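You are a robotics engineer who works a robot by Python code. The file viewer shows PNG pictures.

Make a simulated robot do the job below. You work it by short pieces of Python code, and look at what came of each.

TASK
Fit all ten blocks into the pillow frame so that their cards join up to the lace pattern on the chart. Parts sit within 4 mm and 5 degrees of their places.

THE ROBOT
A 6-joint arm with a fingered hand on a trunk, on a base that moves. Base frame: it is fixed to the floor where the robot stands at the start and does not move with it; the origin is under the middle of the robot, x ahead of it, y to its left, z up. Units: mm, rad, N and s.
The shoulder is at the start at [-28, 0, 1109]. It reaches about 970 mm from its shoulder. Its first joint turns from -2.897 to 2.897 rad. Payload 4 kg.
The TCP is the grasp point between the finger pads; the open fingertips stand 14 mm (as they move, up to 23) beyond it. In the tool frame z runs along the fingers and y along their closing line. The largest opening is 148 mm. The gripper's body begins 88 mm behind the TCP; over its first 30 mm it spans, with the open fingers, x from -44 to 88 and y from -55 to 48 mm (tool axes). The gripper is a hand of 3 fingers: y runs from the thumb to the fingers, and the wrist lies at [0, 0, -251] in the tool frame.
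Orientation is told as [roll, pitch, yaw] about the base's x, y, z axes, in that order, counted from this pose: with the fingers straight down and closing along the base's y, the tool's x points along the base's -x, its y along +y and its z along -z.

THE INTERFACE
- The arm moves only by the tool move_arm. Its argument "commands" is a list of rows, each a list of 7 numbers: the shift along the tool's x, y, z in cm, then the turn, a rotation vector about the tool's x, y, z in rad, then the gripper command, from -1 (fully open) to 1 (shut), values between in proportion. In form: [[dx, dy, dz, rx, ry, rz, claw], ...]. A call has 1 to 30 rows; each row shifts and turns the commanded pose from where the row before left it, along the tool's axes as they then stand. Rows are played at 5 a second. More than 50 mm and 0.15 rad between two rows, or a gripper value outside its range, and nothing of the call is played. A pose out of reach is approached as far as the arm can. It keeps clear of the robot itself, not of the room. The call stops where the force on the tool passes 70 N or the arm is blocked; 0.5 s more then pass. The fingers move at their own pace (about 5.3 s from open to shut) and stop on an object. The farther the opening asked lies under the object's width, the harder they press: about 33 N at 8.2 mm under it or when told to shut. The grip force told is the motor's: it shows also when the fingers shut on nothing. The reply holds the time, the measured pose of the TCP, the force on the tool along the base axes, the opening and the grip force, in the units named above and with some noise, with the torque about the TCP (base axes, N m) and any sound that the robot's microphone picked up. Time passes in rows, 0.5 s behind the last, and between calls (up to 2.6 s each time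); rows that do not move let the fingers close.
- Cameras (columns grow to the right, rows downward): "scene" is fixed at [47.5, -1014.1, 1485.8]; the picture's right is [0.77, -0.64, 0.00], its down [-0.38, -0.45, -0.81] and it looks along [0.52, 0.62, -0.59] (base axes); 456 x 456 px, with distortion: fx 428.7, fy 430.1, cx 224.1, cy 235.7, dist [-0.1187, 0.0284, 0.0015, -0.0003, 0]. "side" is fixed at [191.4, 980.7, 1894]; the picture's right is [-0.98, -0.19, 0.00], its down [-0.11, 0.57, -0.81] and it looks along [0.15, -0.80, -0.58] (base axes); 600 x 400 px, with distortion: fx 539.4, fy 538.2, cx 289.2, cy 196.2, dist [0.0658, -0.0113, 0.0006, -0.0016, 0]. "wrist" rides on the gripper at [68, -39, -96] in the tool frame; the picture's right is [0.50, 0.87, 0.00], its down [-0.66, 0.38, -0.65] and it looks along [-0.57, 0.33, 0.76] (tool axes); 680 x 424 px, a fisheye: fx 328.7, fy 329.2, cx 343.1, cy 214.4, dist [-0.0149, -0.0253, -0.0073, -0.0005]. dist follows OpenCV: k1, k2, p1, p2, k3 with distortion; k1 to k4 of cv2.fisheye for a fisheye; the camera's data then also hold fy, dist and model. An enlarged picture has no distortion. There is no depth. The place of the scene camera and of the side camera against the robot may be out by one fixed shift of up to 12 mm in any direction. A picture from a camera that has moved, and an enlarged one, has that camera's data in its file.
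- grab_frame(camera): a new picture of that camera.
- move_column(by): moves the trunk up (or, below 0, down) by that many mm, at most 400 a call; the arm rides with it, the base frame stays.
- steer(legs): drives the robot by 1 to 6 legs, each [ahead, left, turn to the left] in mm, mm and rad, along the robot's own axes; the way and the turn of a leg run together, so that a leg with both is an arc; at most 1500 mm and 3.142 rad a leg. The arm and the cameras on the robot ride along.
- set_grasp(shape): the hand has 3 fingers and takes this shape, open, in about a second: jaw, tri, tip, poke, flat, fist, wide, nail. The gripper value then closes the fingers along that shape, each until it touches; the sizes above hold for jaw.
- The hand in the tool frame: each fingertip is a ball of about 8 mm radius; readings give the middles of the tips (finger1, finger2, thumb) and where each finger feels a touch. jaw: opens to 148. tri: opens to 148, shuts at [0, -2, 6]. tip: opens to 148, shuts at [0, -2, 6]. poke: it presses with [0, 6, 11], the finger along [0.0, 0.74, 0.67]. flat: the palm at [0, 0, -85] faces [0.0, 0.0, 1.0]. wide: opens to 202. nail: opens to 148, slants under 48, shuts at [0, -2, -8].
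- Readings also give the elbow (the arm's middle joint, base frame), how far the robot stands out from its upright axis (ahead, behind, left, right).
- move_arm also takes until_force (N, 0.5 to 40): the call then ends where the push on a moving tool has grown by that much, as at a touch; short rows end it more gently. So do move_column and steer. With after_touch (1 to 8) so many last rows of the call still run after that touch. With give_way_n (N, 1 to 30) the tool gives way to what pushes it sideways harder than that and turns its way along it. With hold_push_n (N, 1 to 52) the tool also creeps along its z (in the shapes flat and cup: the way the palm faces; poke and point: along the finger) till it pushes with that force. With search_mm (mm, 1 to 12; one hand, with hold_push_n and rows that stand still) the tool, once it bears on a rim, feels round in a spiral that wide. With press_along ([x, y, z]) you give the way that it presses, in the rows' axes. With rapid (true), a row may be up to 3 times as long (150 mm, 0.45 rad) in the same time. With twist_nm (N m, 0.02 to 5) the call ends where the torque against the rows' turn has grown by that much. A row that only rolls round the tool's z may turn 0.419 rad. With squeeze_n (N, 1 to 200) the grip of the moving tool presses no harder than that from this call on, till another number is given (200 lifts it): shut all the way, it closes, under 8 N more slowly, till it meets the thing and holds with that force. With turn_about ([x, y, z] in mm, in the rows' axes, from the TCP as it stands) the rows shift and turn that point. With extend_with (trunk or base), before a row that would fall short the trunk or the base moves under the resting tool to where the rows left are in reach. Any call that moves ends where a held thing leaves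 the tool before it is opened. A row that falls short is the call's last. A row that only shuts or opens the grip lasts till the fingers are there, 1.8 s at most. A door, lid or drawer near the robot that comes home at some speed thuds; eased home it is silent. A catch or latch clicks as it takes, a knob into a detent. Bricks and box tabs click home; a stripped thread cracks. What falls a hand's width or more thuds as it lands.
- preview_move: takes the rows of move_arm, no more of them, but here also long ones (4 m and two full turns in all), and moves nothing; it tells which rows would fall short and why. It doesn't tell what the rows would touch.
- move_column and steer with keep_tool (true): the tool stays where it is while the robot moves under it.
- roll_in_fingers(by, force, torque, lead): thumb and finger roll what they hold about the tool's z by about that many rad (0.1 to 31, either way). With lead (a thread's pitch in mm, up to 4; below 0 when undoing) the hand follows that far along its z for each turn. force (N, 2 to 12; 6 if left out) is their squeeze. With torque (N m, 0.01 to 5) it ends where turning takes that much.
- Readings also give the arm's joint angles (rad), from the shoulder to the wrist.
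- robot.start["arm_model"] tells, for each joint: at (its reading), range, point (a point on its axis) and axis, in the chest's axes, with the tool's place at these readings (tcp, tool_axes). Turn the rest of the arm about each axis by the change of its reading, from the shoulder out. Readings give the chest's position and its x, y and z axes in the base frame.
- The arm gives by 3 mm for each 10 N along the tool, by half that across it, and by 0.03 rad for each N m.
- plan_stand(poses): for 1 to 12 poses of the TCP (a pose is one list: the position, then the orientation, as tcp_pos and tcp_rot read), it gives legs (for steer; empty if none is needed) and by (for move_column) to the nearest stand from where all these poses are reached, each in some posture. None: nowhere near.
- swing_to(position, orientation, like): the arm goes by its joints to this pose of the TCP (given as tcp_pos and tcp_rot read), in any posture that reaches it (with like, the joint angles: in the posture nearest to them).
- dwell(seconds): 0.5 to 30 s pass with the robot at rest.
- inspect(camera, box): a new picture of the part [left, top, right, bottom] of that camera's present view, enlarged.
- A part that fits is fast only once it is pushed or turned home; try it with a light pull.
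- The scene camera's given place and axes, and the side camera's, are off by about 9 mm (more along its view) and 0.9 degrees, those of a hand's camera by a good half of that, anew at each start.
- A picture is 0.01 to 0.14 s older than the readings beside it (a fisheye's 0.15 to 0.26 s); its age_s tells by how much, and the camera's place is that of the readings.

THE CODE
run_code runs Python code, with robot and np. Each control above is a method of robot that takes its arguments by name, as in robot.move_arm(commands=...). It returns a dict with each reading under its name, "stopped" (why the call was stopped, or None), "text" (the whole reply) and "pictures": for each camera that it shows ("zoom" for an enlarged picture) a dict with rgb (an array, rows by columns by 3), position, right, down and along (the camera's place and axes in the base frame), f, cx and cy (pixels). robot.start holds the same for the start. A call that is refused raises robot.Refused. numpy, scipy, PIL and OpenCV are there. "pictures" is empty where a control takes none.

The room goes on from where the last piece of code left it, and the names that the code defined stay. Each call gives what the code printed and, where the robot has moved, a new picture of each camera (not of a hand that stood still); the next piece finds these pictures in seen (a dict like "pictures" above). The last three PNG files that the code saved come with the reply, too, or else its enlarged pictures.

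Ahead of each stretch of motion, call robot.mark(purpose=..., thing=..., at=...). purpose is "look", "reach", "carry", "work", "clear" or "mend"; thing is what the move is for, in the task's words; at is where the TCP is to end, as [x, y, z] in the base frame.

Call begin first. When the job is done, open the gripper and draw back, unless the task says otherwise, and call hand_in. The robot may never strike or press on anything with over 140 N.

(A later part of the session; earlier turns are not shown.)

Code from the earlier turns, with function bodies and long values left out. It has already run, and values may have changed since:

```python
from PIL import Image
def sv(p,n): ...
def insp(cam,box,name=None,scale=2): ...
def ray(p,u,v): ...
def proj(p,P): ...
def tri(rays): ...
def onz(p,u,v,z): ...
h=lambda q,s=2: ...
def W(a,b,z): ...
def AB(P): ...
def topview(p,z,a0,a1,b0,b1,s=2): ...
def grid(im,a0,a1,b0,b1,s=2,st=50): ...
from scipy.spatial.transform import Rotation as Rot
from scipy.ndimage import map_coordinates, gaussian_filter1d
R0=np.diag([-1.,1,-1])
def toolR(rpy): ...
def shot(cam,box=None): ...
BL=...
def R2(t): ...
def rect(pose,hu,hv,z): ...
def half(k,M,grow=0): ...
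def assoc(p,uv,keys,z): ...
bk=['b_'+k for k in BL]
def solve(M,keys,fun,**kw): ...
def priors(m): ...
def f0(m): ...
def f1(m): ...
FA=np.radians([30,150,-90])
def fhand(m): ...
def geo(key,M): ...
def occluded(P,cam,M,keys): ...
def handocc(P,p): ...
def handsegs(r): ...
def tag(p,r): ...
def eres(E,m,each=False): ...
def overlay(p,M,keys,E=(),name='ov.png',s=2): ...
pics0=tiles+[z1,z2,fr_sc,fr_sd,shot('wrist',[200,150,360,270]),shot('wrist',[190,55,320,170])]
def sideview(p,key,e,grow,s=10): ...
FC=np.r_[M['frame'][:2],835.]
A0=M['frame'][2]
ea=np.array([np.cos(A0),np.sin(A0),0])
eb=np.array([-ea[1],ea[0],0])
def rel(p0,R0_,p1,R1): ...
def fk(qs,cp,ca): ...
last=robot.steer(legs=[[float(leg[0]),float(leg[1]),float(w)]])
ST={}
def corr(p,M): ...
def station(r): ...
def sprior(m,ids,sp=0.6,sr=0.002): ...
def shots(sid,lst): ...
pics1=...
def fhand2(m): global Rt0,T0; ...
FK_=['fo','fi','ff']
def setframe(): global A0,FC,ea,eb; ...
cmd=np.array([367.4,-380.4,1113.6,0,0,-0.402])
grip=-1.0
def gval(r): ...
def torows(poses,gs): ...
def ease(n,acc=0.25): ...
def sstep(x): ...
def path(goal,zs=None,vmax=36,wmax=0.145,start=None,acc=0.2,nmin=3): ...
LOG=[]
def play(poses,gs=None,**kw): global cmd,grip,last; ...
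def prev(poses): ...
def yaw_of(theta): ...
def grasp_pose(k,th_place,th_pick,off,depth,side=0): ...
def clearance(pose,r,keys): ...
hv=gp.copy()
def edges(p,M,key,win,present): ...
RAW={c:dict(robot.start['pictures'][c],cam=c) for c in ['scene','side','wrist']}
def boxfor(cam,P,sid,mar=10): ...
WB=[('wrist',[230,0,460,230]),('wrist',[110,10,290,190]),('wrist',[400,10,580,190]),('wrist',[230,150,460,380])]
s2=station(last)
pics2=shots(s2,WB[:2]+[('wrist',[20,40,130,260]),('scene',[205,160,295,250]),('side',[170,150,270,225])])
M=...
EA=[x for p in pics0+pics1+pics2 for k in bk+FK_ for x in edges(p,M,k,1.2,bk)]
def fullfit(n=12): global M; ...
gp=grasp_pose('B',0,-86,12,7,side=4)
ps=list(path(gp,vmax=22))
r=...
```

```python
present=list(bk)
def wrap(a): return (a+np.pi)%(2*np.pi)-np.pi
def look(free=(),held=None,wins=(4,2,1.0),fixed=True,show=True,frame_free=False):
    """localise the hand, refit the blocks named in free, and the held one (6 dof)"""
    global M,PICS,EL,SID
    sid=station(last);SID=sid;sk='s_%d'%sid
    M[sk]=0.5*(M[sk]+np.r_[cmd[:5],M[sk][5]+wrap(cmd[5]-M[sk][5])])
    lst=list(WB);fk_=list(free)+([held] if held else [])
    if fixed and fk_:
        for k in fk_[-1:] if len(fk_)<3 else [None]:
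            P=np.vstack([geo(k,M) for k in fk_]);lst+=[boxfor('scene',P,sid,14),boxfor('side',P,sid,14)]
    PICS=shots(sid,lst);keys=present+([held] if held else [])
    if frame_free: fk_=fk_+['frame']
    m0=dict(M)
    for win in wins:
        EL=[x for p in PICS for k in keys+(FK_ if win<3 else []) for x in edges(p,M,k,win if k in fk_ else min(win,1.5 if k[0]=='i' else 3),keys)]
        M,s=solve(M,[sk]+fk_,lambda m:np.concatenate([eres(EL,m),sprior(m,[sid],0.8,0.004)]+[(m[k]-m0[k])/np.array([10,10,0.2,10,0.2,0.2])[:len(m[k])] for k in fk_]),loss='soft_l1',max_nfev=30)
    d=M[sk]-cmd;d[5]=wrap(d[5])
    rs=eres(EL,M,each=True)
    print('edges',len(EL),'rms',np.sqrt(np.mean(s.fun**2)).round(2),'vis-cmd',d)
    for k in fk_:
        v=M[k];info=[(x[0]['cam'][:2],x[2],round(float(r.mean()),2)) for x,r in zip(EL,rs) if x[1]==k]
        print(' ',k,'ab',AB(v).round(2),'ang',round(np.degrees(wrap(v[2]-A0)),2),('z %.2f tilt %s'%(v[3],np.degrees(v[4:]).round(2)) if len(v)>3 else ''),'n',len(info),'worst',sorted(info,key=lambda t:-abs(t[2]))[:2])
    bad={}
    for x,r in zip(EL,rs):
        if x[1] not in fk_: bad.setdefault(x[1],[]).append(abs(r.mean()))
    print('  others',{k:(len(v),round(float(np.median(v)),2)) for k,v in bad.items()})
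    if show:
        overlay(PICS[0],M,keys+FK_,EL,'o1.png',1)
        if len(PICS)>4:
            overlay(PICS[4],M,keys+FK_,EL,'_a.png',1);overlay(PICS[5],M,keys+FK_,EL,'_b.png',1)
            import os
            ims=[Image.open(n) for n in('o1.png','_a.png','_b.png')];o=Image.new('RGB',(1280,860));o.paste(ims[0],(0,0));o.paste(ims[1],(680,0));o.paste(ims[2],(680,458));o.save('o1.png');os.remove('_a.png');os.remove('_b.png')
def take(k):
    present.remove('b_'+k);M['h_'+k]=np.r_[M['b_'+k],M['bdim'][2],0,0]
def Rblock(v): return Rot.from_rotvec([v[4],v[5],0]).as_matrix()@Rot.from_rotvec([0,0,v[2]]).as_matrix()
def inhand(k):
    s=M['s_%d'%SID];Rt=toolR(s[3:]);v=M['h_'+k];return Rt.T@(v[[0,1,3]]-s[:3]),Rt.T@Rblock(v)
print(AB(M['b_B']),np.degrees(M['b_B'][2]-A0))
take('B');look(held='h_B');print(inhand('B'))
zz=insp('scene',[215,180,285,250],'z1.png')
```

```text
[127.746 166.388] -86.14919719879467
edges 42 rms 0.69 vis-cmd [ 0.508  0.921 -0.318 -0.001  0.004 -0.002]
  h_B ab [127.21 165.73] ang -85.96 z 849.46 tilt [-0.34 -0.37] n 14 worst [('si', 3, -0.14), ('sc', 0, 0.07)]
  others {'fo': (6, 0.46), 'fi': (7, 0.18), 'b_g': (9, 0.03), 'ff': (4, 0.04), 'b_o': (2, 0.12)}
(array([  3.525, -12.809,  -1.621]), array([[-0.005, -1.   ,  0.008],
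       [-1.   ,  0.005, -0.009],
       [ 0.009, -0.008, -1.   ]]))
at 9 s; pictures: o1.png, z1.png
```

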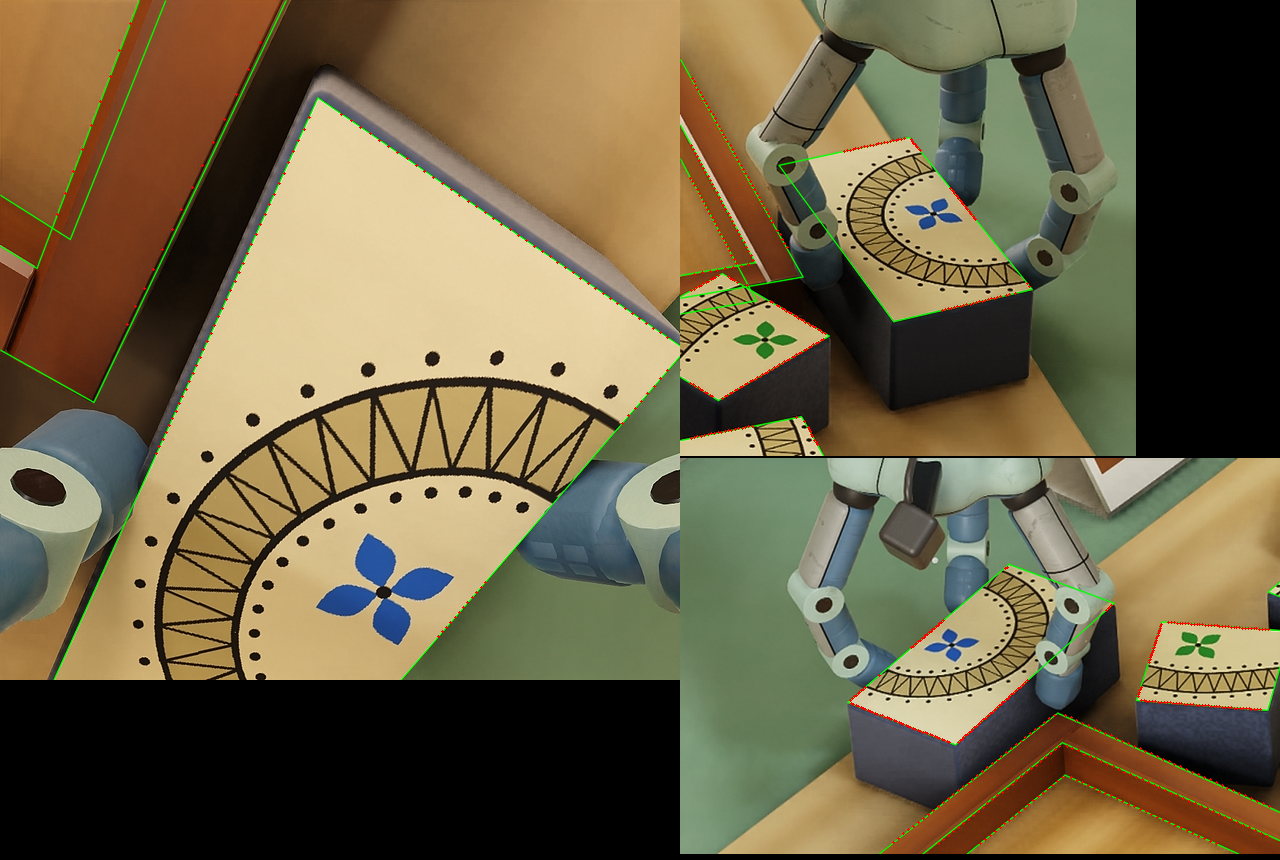

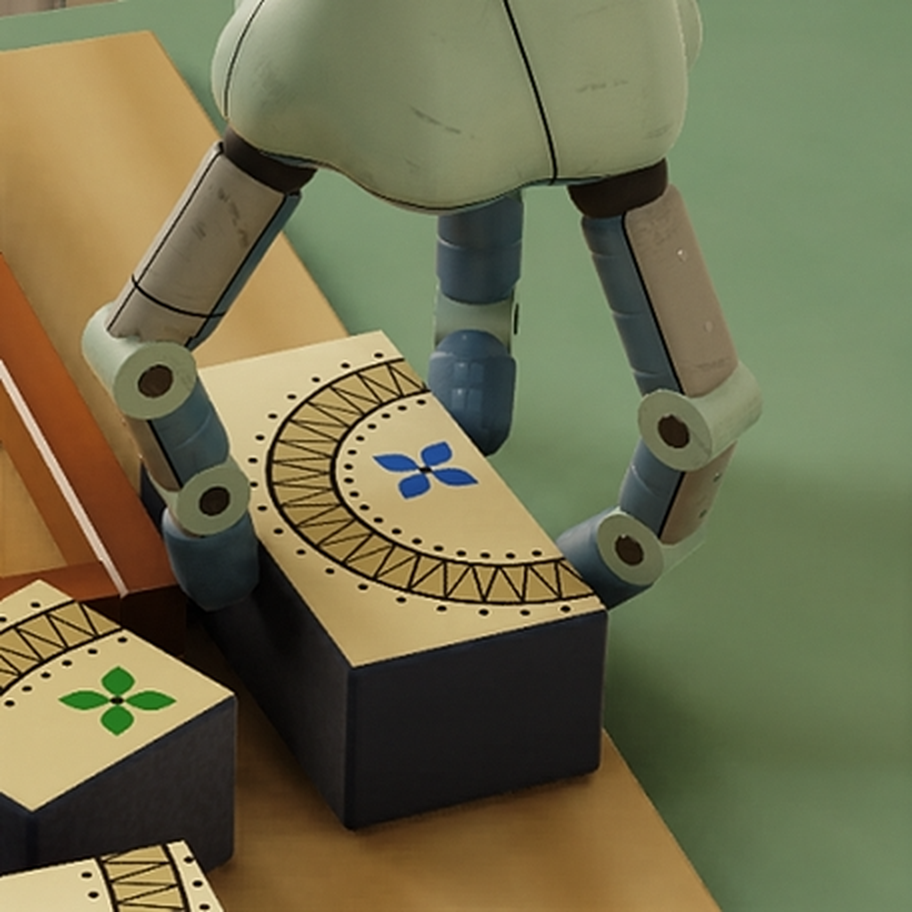

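```python
def slot(k):
    nu,nv,c,r=BL[k];pit=M['bdim'][0];return np.array([(c+nu/2-2)*pit,(2-r-nv/2)*pit])
def tool_for(k,ab,ztop,angd=0.,near=None,bias=False):
    pb,Rb=inhand(k);Rw=Rot.from_rotvec([0,0,A0+np.radians(angd)]).as_matrix();Rt=Rw@Rb.T
    e=Rot.from_matrix(Rt@R0).as_euler('xyz');ref=cmd[5] if near is None else yaw_of(near);e[2]=ref+wrap(e[2]-ref)
    out=np.r_[W(ab[0],ab[1],ztop)-Rt@pb,e]
    if bias:
        d=M['s_%d'%SID]-CMDLOOK;d[5]=wrap(d[5]);out=out-d
    return out
def follow(k,ih):
    s=0.5*(np.r_[last['tcp_pos'],last['tcp_rot'][:2],cmd[5]+wrap(last['tcp_rot'][2]-cmd[5])]+cmd)
    Rt=toolR(s[3:]);P=s[:3]+Rt@ih[0];Rw=Rt@ih[1];n=Rw[:,2]
    M['h_'+k]=np.array([P[0],P[1],np.arctan2(Rw[1,0],Rw[0,0]),P[2],-n[1],n[0]])
NAME={'B':'block with the four-petal blue flower','L':'long block','r':'block with the three-petal red flower','t':'block with the teal flower','o':'block with the four-petal orange flower','R':'block with the blue and red flowers','G':'block with the green and purple flowers','P':'block with the pink flower','g':'block with the four-petal green flower','p':'block with the five-petal purple flower'}
def mark(purpose,k,at): robot.mark(purpose=purpose,thing=NAME.get(k,k),at=[float(x) for x in at[:3]])
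ZIN=857.1
ih=inhand('B');hv=tool_for('B',slot('B'),882,near=0);print(hv)
ps=path(hv,zs=905);prev(ps);print(np.c_[np.array([AB(p) for p in ps]),ps[:,2],np.degrees(ps[:,5])].round(0).T)
mark('carry','B',tool_for('B',slot('B'),ZIN,near=0))
r=play(ps,1.0)
follow('B',ih);look(held='h_B');CMDLOOK=cmd.copy();print(inhand('B'),slot('B'))
```

```text
[ 612.745 -243.748  880.236   -0.009    0.008   -0.406]
16 rows: every row is in reach
[[ 131.  131.  131.  128.  122.  117.  111.  106.  100.   95.   89.   84.   78.   73.   72.   72.]
 [ 179.  179.  179.  172.  161.  150.  139.  128.  117.  105.   94.   83.   72.   62.   60.   60.]
 [ 853.  868.  888.  905.  905.  905.  905.  905.  905.  905.  905.  905.  905.  900.  886.  880.]
 [-109. -109. -109. -104.  -96.  -88.  -80.  -72.  -64.  -56.  -48.  -40.  -32.  -25.  -23.  -23.]]
t: 12.7 | tcp_pos: [613.0, -244.0, 881.0] | tcp_rot: [-0.007, 0.011, -0.407] | force: [0.2, -0.3, -0.3] | moment: [0.0, 0.0, 0.0] | finger_gap: 68.1 | grasp_force: 9.9 | fingertips: [[29.0, 19.5, 5.3], [-29.3, 18.6, 5.0], [-0.7, -48.4, 5.4]] | touch: [[28.9, 13.6, 4.1], [-29.1, 12.9, 5.1], [-0.3, -43.3, 6.9]] | joints allow a turn about the tool's z of: [4.189, -1.571] | chest position: [51.0, -133.1, 1113.6]
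  stopped None meas-cmd [ 0.255 -0.252  0.764  0.002  0.003 -0.001] q [-0.225, 0.606, 0.0, 1.639, -0.054, 0.766, -1.302]
edges 48 rms 0.82 vis-cmd [ 0.457 -0.336  0.354  0.001  0.004 -0.002]
  h_B ab [86.78 57.18] ang -0.24 z 882.07 tilt [-0.13  0.22] n 15 worst [('sc', 0, -0.15), ('si', 2, -0.1)]
  others {'fo': (7, 0.22), 'b_g': (9, 0.06), 'fi': (6, 0.65), 'ff': (5, 0.16), 'b_P': (4, 0.14), 'b_o': (2, 0.09)}
(array([  3.463, -14.564,  -1.316]), array([[-0.003, -1.   ,  0.009],
       [-1.   ,  0.003, -0.005],
       [ 0.005, -0.009, -1.   ]])) [84.89  56.594]
at 13 s; pictures: scene, wrist, side, o1.png
```

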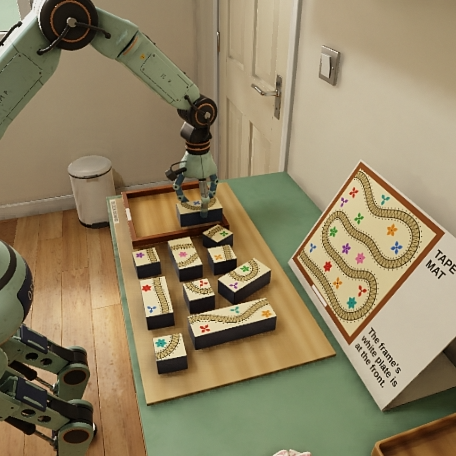

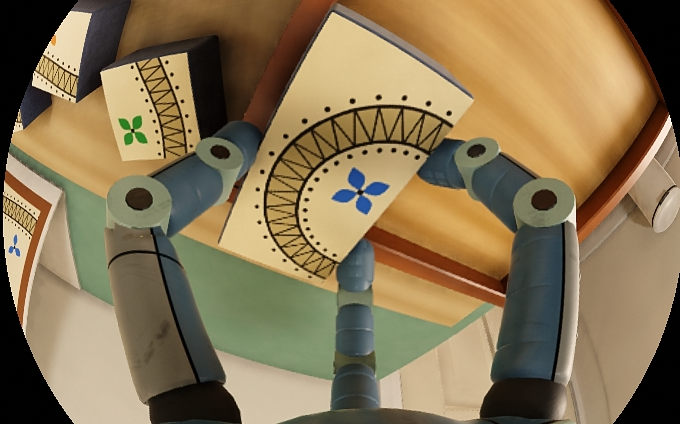

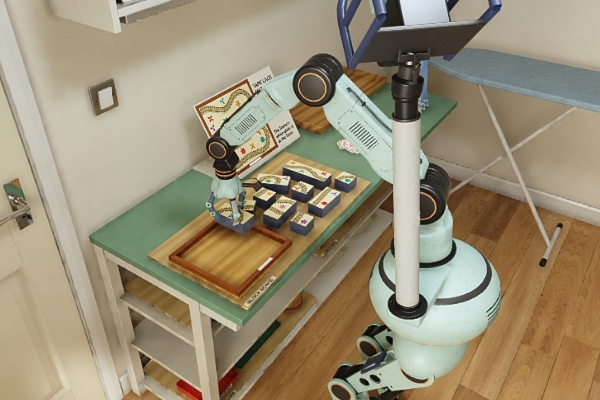

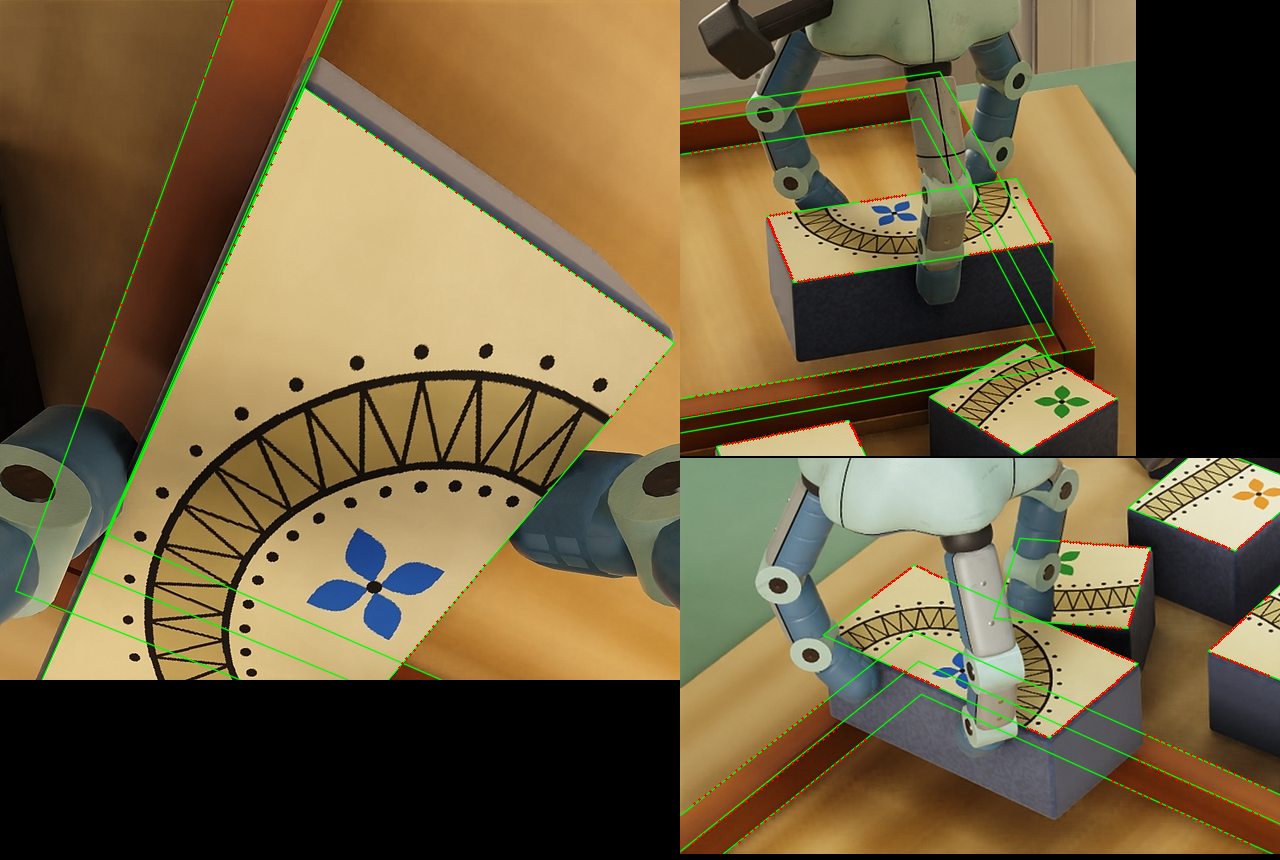

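```python
def lower(k,ab,zend,angd=0,force=4,first=1.5,step=5):
    z0=M['h_'+k][3]; n=max(2,int(np.ceil((z0-first-zend)/step)))
    zs=np.r_[z0-first,np.linspace(z0-first,zend,n+1)[1:]]
    ps=[tool_for(k,ab,z,angd,bias=True) for z in zs]
    return play(ps,grip,until_force=force)
ih=inhand('B')
r=lower('B',slot('B')+[-0.3,-0.2],856.8)
if r['stopped']: cmd[2]=r['tcp_pos'][2]
follow('B',ih);look(held='h_B');CMDLOOK=cmd.copy();print(inhand('B'),slot('B'))
```

```text
t: 14.2 | tcp_pos: [612.7, -241.8, 856.6] | tcp_rot: [-0.009, 0.006, -0.402] | force: [1.0, 0.6, 0.4] | moment: [0.03, -0.03, 0.0] | finger_gap: 68.1 | grasp_force: 9.3 | fingertips: [[29.0, 19.5, 5.3], [-29.3, 18.6, 5.0], [-0.7, -48.4, 5.4]] | touch: [[28.6, 12.2, 5.6], [-29.1, 13.2, 4.7], [0.3, -43.1, 6.2]] | joints allow a turn about the tool's z of: [4.189, -1.571] | chest position: [51.1, -133.1, 1113.6]
  stopped None meas-cmd [-0.131 -0.409  1.572 -0.003  0.001  0.   ] q [-0.23, 0.648, 0.0, 1.648, -0.063, 0.712, -1.295]
edges 45 rms 1.0 vis-cmd [ 0.405 -0.379  1.022 -0.015  0.     0.001]
  h_B ab [84.73 56.4 ] ang 0.07 z 857.57 tilt [-0.4  -0.18] n 15 worst [('sc', 2, -0.44), ('sc', 1, 0.41)]
  others {'fo': (6, 0.36), 'b_g': (9, 0.04), 'fi': (4, 0.63), 'b_P': (5, 0.12), 'b_o': (4, 0.07), 'ff': (2, 0.23)}
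(array([  3.451, -14.653,  -1.198]), array([[-0.002, -1.   ,  0.011],
       [-1.   ,  0.001, -0.015],
       [ 0.015, -0.011, -1.   ]])) [84.89  56.594]
at 14 s; pictures: scene, wrist, side, o1.png
```

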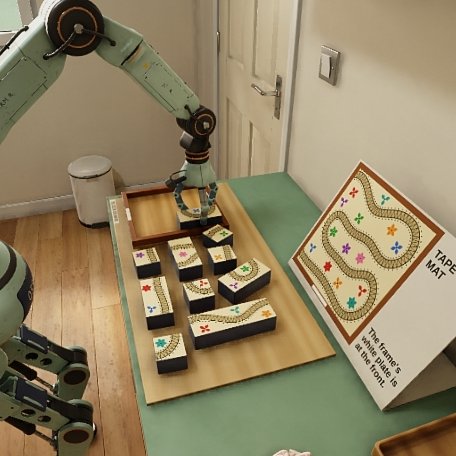

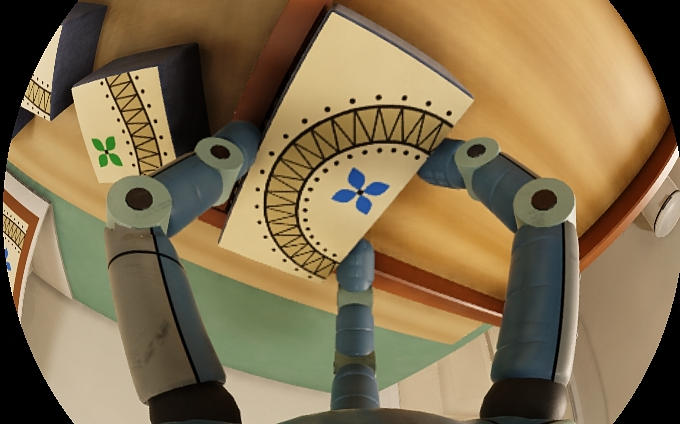

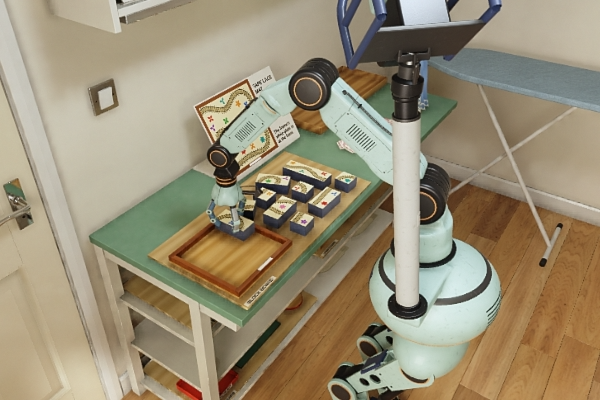

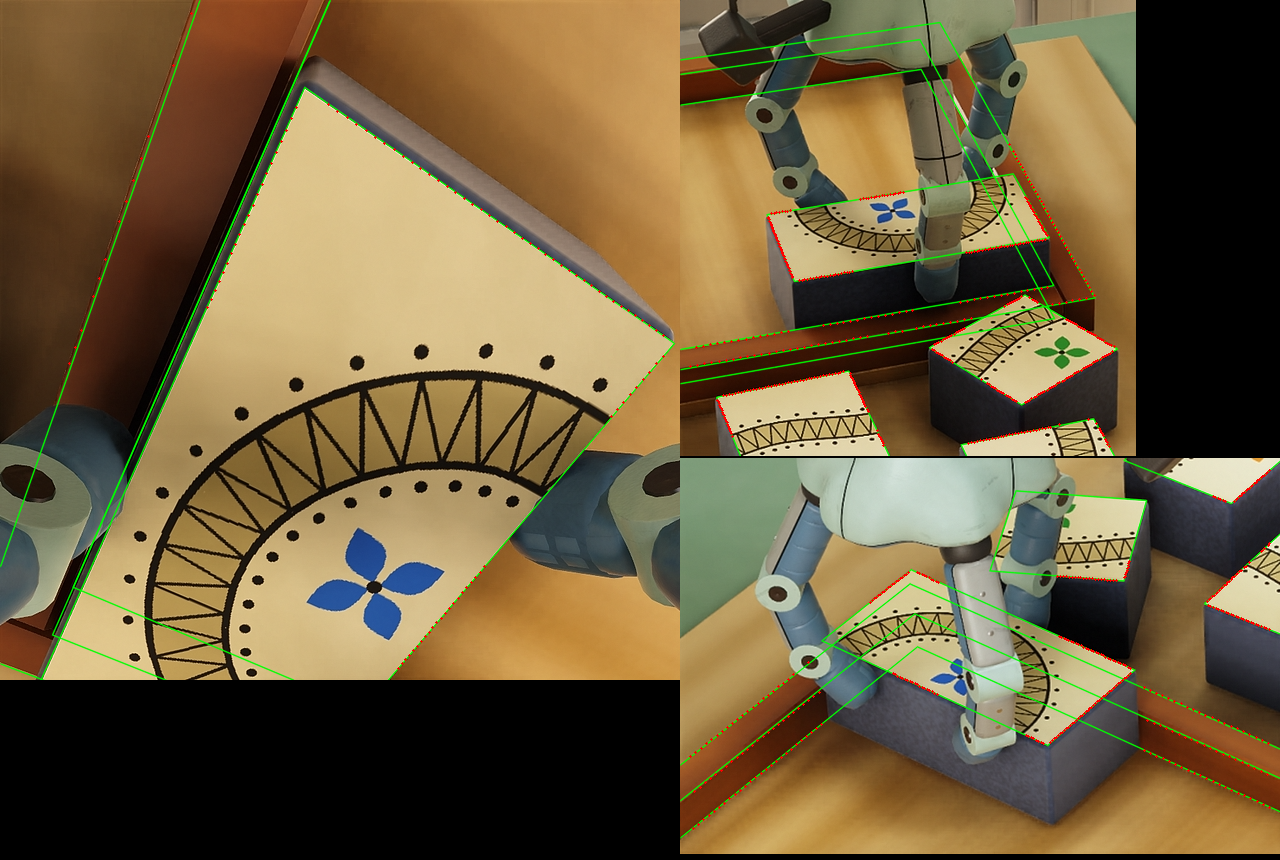

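```python
mark('clear','B',cmd+np.array([0,0,45,0,0,0]))
r=play([cmd.copy()],gval(56))
look(held='h_B');CMDLOOK=cmd.copy()
```

```text
t: 15.5 | tcp_pos: [612.6, -241.7, 856.9] | tcp_rot: [-0.009, 0.006, -0.402] | force: [-0.3, 0.0, 0.6] | mean force: [0.15, -0.03, -0.28] | moment: [-0.02, 0.02, 0.01] | finger_gap: 97.2 | grasp_force: 0.0 | fingertips: [[48.0, 28.3, 6.5], [-49.1, 27.9, 5.3], [0.1, -55.9, 5.9]] | joints allow a turn about the tool's z of: [4.189, -1.571] | chest position: [51.0, -133.1, 1113.6]
  stopped None meas-cmd [-0.231 -0.309  1.872 -0.003  0.001  0.   ] q [-0.23, 0.648, 0.0, 1.648, -0.063, 0.712, -1.295]
edges 48 rms 0.74 vis-cmd [ 0.363 -0.125  0.857 -0.005  0.002 -0.002]
  h_B ab [84.98 56.19] ang 0.29 z 857.06 tilt [-0.01 -0.  ] n 16 worst [('sc', 0, -0.12), ('si', 2, -0.12)]
  others {'fo': (7, 0.25), 'b_g': (8, 0.04), 'fi': (5, 0.7), 'ff': (3, 0.16), 'b_P': (5, 0.13), 'b_o': (4, 0.06)}
at 15 s; pictures: scene, wrist, side, o1.png
```

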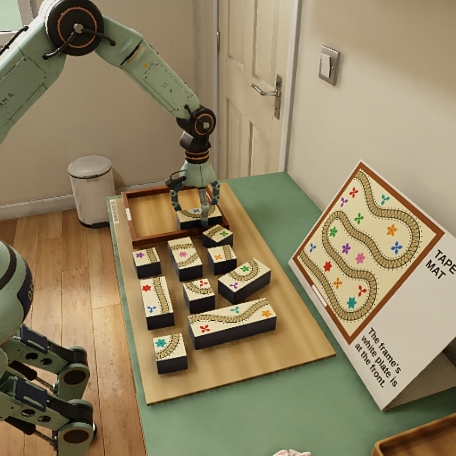

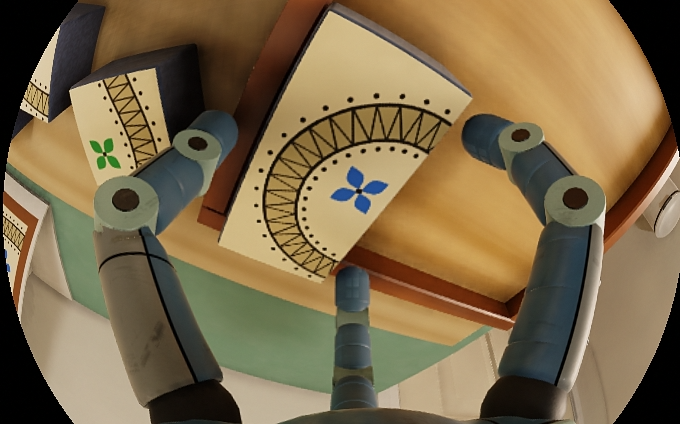

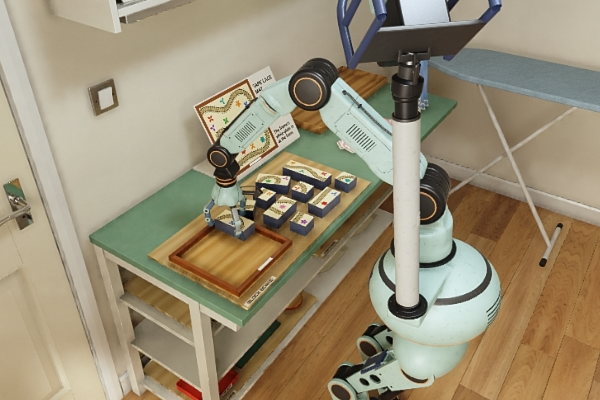

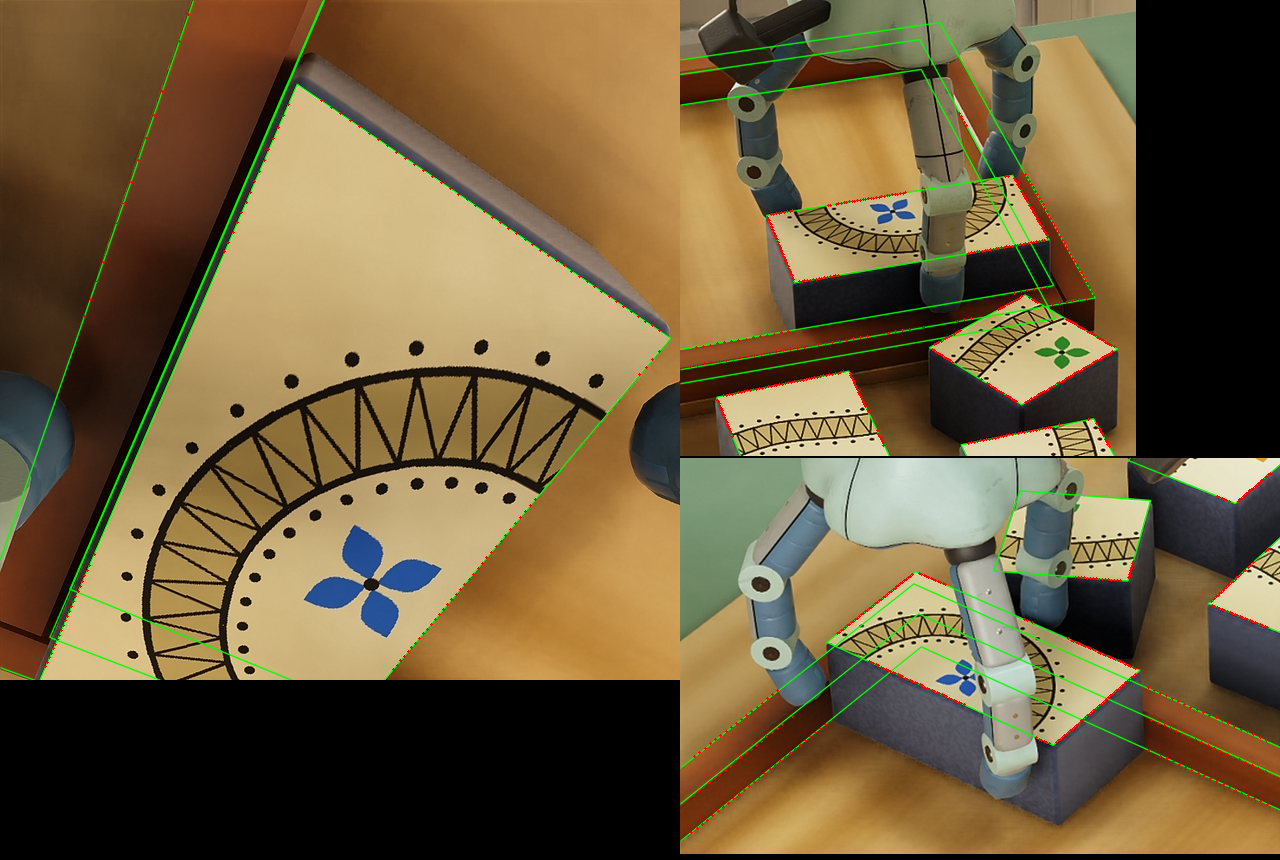

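```python
def placed(k):
    M['i_'+k]=M['h_'+k][:3].copy();present.append('i_'+k)
placed('B');M['bdim'][3]=857.06
def showpath(ps): print(np.c_[np.array([AB(p) for p in ps]),ps[:,2],np.degrees(ps[:,5]-A0)-90].round(0).T)
gp=grasp_pose('L',-90,1,13.5,7.5);print(gp,clearance(gp,56,present))
ps=path(gp,zs=900,vmax=42,acc=0.25);prev(ps);showpath(ps)
mark('reach','L',gp)
r=play(ps,gval(56))
look(free=['b_L'],show=False);print(clearance(M['s_%d'%SID],56,present))
if r['stopped'] is None and abs(r['force'][2])<3 and 'touch' not in r:
    r=play([gp],1.0,squeeze_n=10)
    take('L');look(held='h_L');CMDLOOK=cmd.copy();print(inhand('L'))
```

```text
[ 440.788 -568.372  847.627    0.       0.      -0.377] [[(5.8, 'b_L'), (18.3, 'b_r')], [(5.8, 'b_L'), (19.6, 'b_G')], [(6.8, 'b_L'), (99.3, 'b_t')]]
15 rows: every row is in reach
[[ 70.  70.  77. 117. 158. 199. 239. 280. 321. 362. 403. 436. 438. 438. 438.]
 [ 59.  59.  59.  55.  52.  49.  45.  42.  38.  35.  32.  29.  29.  29.  29.]
 [860. 875. 896. 900. 900. 900. 900. 900. 900. 900. 900. 890. 868. 853. 848.]
 [ -0.  -0.  -0.   0.   0.   0.   1.   1.   1.   1.   1.   1.   1.   1.   1.]]
t: 18.7 | tcp_pos: [441.2, -569.3, 848.1] | tcp_rot: [-0.001, 0.002, -0.377] | force: [0.7, 0.9, 0.0] | moment: [-0.01, 0.0, 0.0] | finger_gap: 97.3 | grasp_force: 0.0 | fingertips: [[48.0, 28.3, 6.5], [-49.1, 27.9, 5.3], [0.1, -55.9, 5.9]] | joints allow a turn about the tool's z of: [5.061, -0.873] | chest position: [51.0, -133.1, 1113.6]
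  stopped None meas-cmd [ 0.412 -0.928  0.473 -0.001  0.002  0.   ] q [0.463, 0.7, 0.0, 1.592, 0.096, 0.723, -2.126]
edges 41 rms 0.52 vis-cmd [ 0.592 -1.234  2.392 -0.002  0.005 -0.003]
  b_L ab [451.53  28.95] ang 91.39  n 12 worst [('si', 3, 0.11), ('wr', 2, -0.07)]
  others {'b_r': (7, 0.08), 'b_R': (4, 0.12), 'b_G': (9, 0.06), 'b_P': (3, 0.03), 'b_t': (4, 0.1), 'b_o': (2, 0.07)}
[[(5.0, 'b_L'), (19.1, 'b_r')], [(4.6, 'b_L'), (21.0, 'b_G')], [(7.8, 'b_L'), (100.2, 'b_t')]]
t: 21.0 | tcp_pos: [441.0, -569.2, 848.4] | tcp_rot: [-0.002, 0.002, -0.377] | force: [-1.1, 0.4, 0.6] | mean force: [-0.21, 0.07, 0.05] | moment: [-0.01, -0.02, 0.04] | finger_gap: 67.7 | grasp_force: 9.5 | fingertips: [[29.5, 19.8, 4.6], [-27.3, 20.0, 5.9], [0.2, -46.7, 5.8]] | touch: [[29.5, 13.7, 5.6], [-26.9, 13.6, 4.4], [-0.3, -42.1, 5.5]] | joints allow a turn about the tool's z of: [5.061, -0.873] | chest position: [51.0, -133.1, 1113.6]
  stopped None meas-cmd [ 0.212 -0.828  0.773 -0.002  0.002  0.   ] q [0.463, 0.698, 0.0, 1.593, 0.096, 0.721, -2.126]
edges 43 rms 0.44 vis-cmd [ 0.572 -1.305 -0.146 -0.004  0.003 -0.003]
  h_L ab [452.43  28.79] ang 91.19 z 849.36 tilt [ 0.58 -0.26] n 14 worst [('sc', 2, 0.2), ('sc', 0, -0.09)]
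  others {'b_r': (8, 0.07), 'b_G': (9, 0.04), 'b_P': (3, 0.04), 'b_t': (4, 0.1), 'b_R': (3, 0.12), 'b_o': (2, 0.07)}
(array([  1.174, -13.321,  -1.826]), array([[-1.   ,  0.   ,  0.003],
       [ 0.   ,  1.   , -0.015],
       [-0.003, -0.015, -1.   ]]))
at 21 s; pictures: scene, wrist, side, o1.png
```

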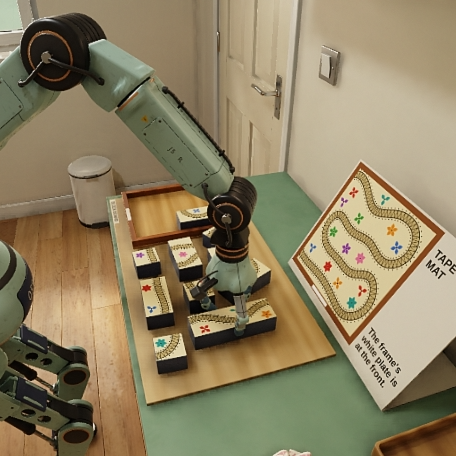

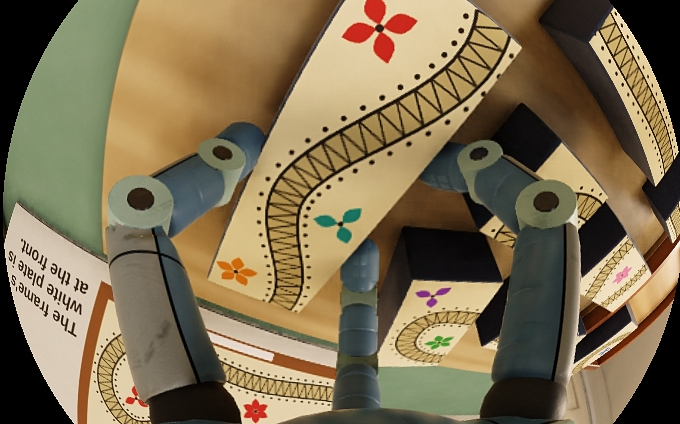

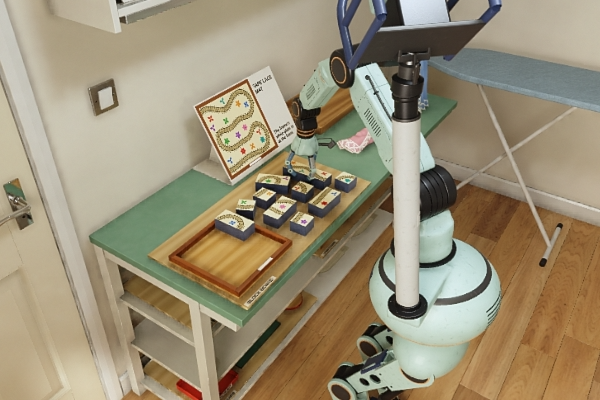

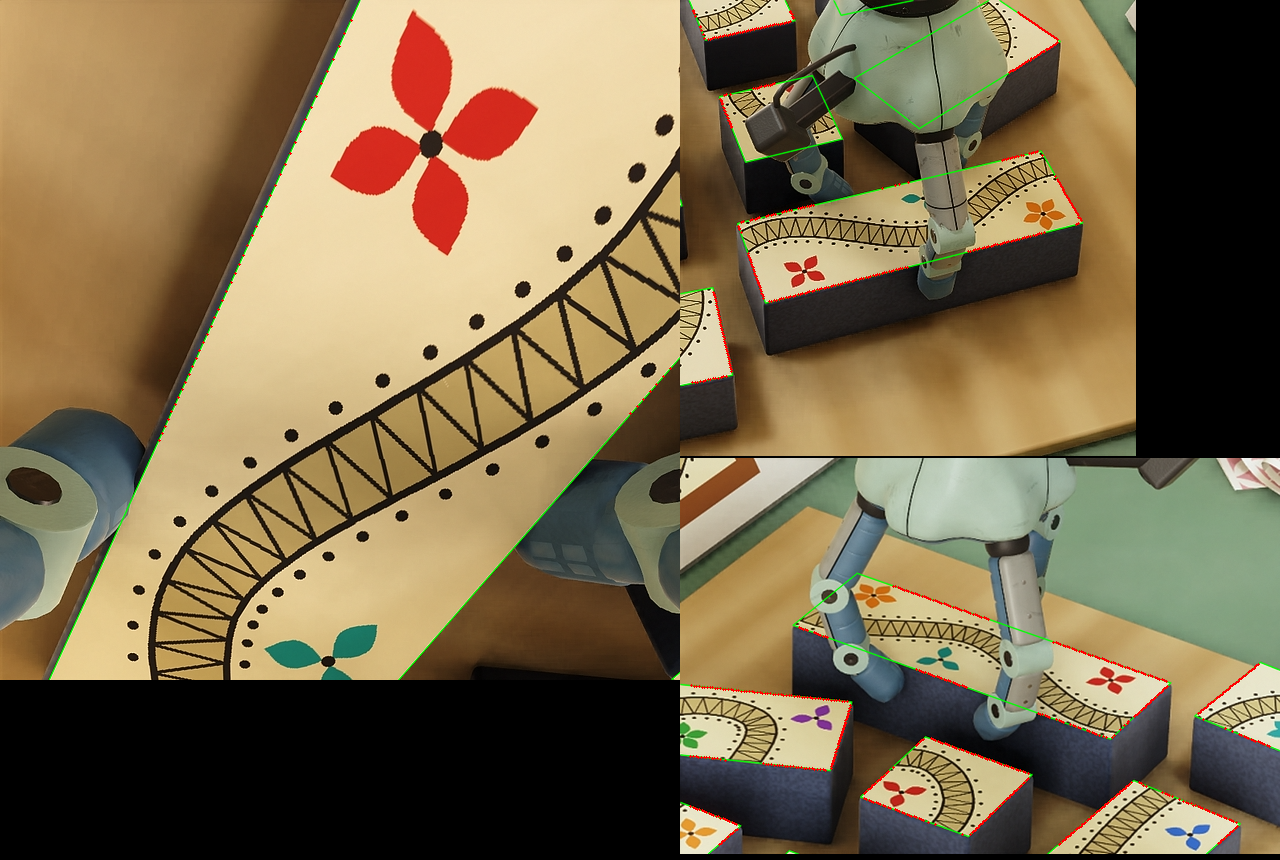

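```python
def carry(k,ab,ztop,near,zs,shift=(0,0,0),go=True,**kw):
    global CMDLOOK
    ih=inhand(k);hv=tool_for(k,ab,ztop,near=near);hv[:3]-=toolR(hv[3:])@np.array(shift)
    ps=path(hv,zs=zs,**kw);ps=np.vstack([ps,ps[-1:]]);prev(ps);showpath(ps)
    if not go: return
    mark('carry',k,tool_for(k,slot(k),ZIN,near=near))
    r=play(ps,grip)
    follow(k,(ih[0]+shift,ih[1]));look(held='h_'+k);CMDLOOK=cmd.copy();print(inhand(k),slot(k))
carry('L',slot('L')+[-4,0],882,-90,930,shift=(0,-1,0),vmax=40)
```

```text
21 rows: every row is in reach
[[438. 438. 438. 438. 421. 383. 344. 306. 268. 229. 191. 152. 114.  75.  37.  -2. -30. -31. -31. -31. -31.]
 [ 29.  29.  29.  29.  31.  37.  43.  49.  54.  60.  66.  72.  77.  83.  89.  95.  99.  99.  99.  99.  99.]
 [852. 866. 886. 910. 929. 930. 930. 930. 930. 930. 930. 930. 930. 930. 930. 930. 918. 898. 885. 880. 880.]
 [  1.   1.   1.   1.  -2.  -9. -17. -24. -32. -39. -47. -54. -62. -69. -77. -84. -90. -90. -90. -90. -90.]]
t: 25.7 | tcp_pos: [688.2, -164.9, 879.4] | tcp_rot: [-0.015, 0.002, -1.976] | force: [-0.5, 0.2, -0.9] | moment: [0.0, -0.01, -0.01] | finger_gap: 68.3 | grasp_force: 10.2 | fingertips: [[29.0, 18.1, 4.9], [-28.3, 18.2, 5.4], [-0.1, -49.1, 5.8]] | touch: [[29.0, 12.5, 4.6], [-28.1, 11.6, 5.3], [0.4, -43.4, 5.8]] | joints allow a turn about the tool's z of: [2.618, -3.316] | chest position: [51.1, -133.1, 1113.6]
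  stopped None meas-cmd [-0.777 -0.961 -0.557 -0.    -0.001 -0.004] q [-0.374, 0.766, 0.0, 1.325, -0.058, 0.929, 0.407]
edges 34 rms 1.06 vis-cmd [ 0.291  0.218 -0.461  0.008  0.002  0.003]
  h_L ab [-32.52  83.79] ang 0.05 z 880.97 tilt [ 0.02 -0.2 ] n 13 worst [('wr', 2, 0.24), ('sc', 0, 0.11)]
  others {'fo': (5, 0.64), 'b_g': (4, 0.03), 'i_B': (9, 0.13), 'fi': (2, 1.0), 'ff': (1, 0.25)}
(array([  1.12 , -15.586,  -1.367]), array([[-1.   , -0.002,  0.003],
       [-0.002,  1.   , -0.01 ],
       [-0.003, -0.01 , -1.   ]])) [-28.297  84.89 ]
at 26 s; pictures: scene, wrist, side, o1.png
```

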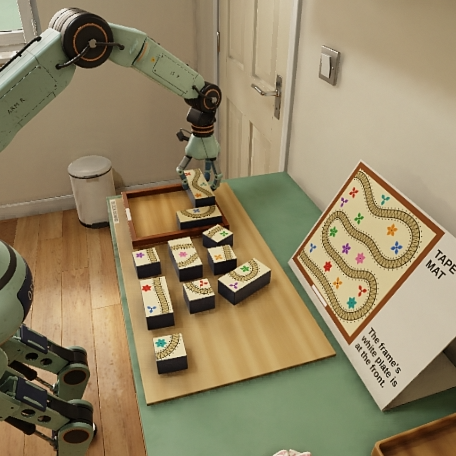

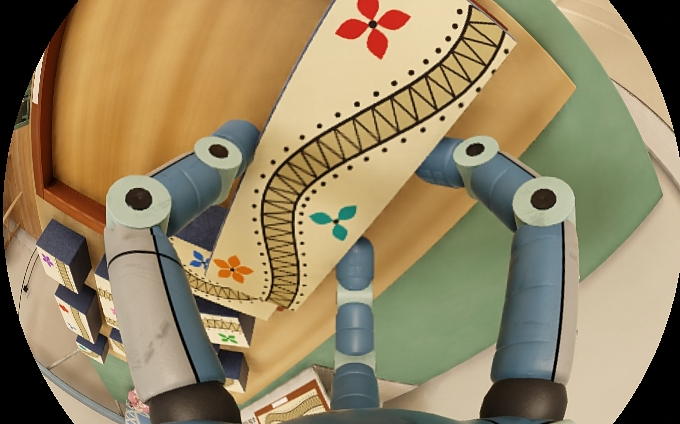

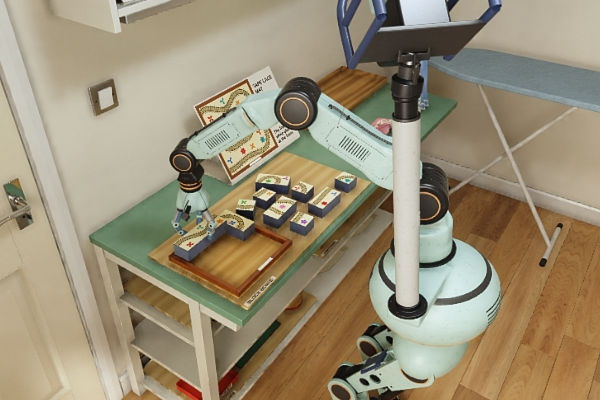

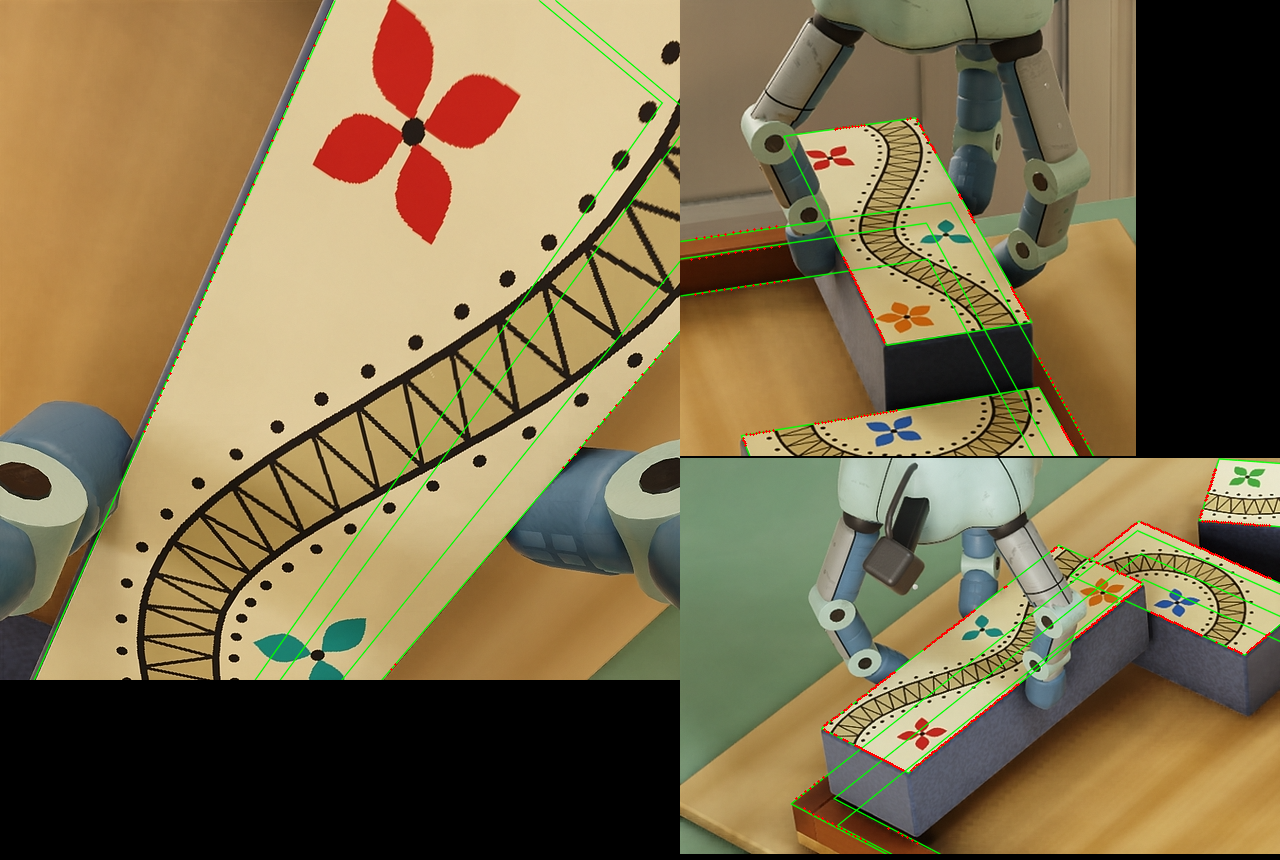

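```python
def lower(k,ab,zend,angd=0,force=4,first=(1,2.5),step=5):
    global CMDLOOK,cmd
    ih=inhand(k);z0=M['h_'+k][3]; n=max(2,int(np.ceil((z0-first[-1]-zend)/step)))
    zs=np.r_[z0-np.array(first),np.linspace(z0-first[-1],zend,n+1)[1:]]
    ps=[tool_for(k,ab,z,angd,bias=True) for z in zs]
    r=play(ps,grip,until_force=force)
    if r['stopped']: cmd[2]=r['tcp_pos'][2]
    follow(k,ih);look(held='h_'+k);CMDLOOK=cmd.copy();print(inhand(k)[0],slot(k))
    return r
r=lower('L',[-28.25,84.8],856.3)
```

```text
t: 27.5 | tcp_pos: [688.1, -167.7, 867.3] | tcp_rot: [-0.014, 0.003, -1.974] | force: [-0.1, -2.1, 0.0] | moment: [0.02, -0.03, -0.01] | finger_gap: 68.7 | grasp_force: 10.0 | fingertips: [[29.9, 18.3, 5.4], [-28.3, 18.2, 5.4], [-0.1, -49.1, 5.8]] | touch: [[29.4, 12.3, 4.4], [-28.3, 11.5, 4.9], [0.5, -44.4, 5.2]] | joints allow a turn about the tool's z of: [2.618, -3.316] | chest position: [51.0, -133.3, 1113.6] | stopped in row 7: the force on the tool changed by as much as was asked; the commanded pose now lies on the row's line, as far along as the tool got
  stopped stopped in row 7: the force on the tool changed by as much as was asked; the commanded pose now lies on the row's line, as far along as the tool got meas-cmd [-0.134  0.574 12.06   0.004  0.002 -0.001] q [-0.365, 0.785, 0.0, 1.33, -0.054, 0.904, 0.396]
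edges 36 rms 1.36 vis-cmd [ 0.585  0.173 -1.558  0.006  0.005 -0.002]
  h_L ab [-27.81  85.16] ang -0.03 z 867.97 tilt [ 2.72 -1.19] n 13 worst [('sc', 2, 0.08), ('sc', 3, 0.07)]
  others {'fo': (6, 0.45), 'b_g': (4, 0.05), 'i_B': (10, 0.28), 'fi': (2, 1.18), 'ff': (1, 0.38)}
[  0.534 -15.527  -2.047] [-28.297  84.89 ]
at 28 s; pictures: scene, wrist, side, o1.png
```

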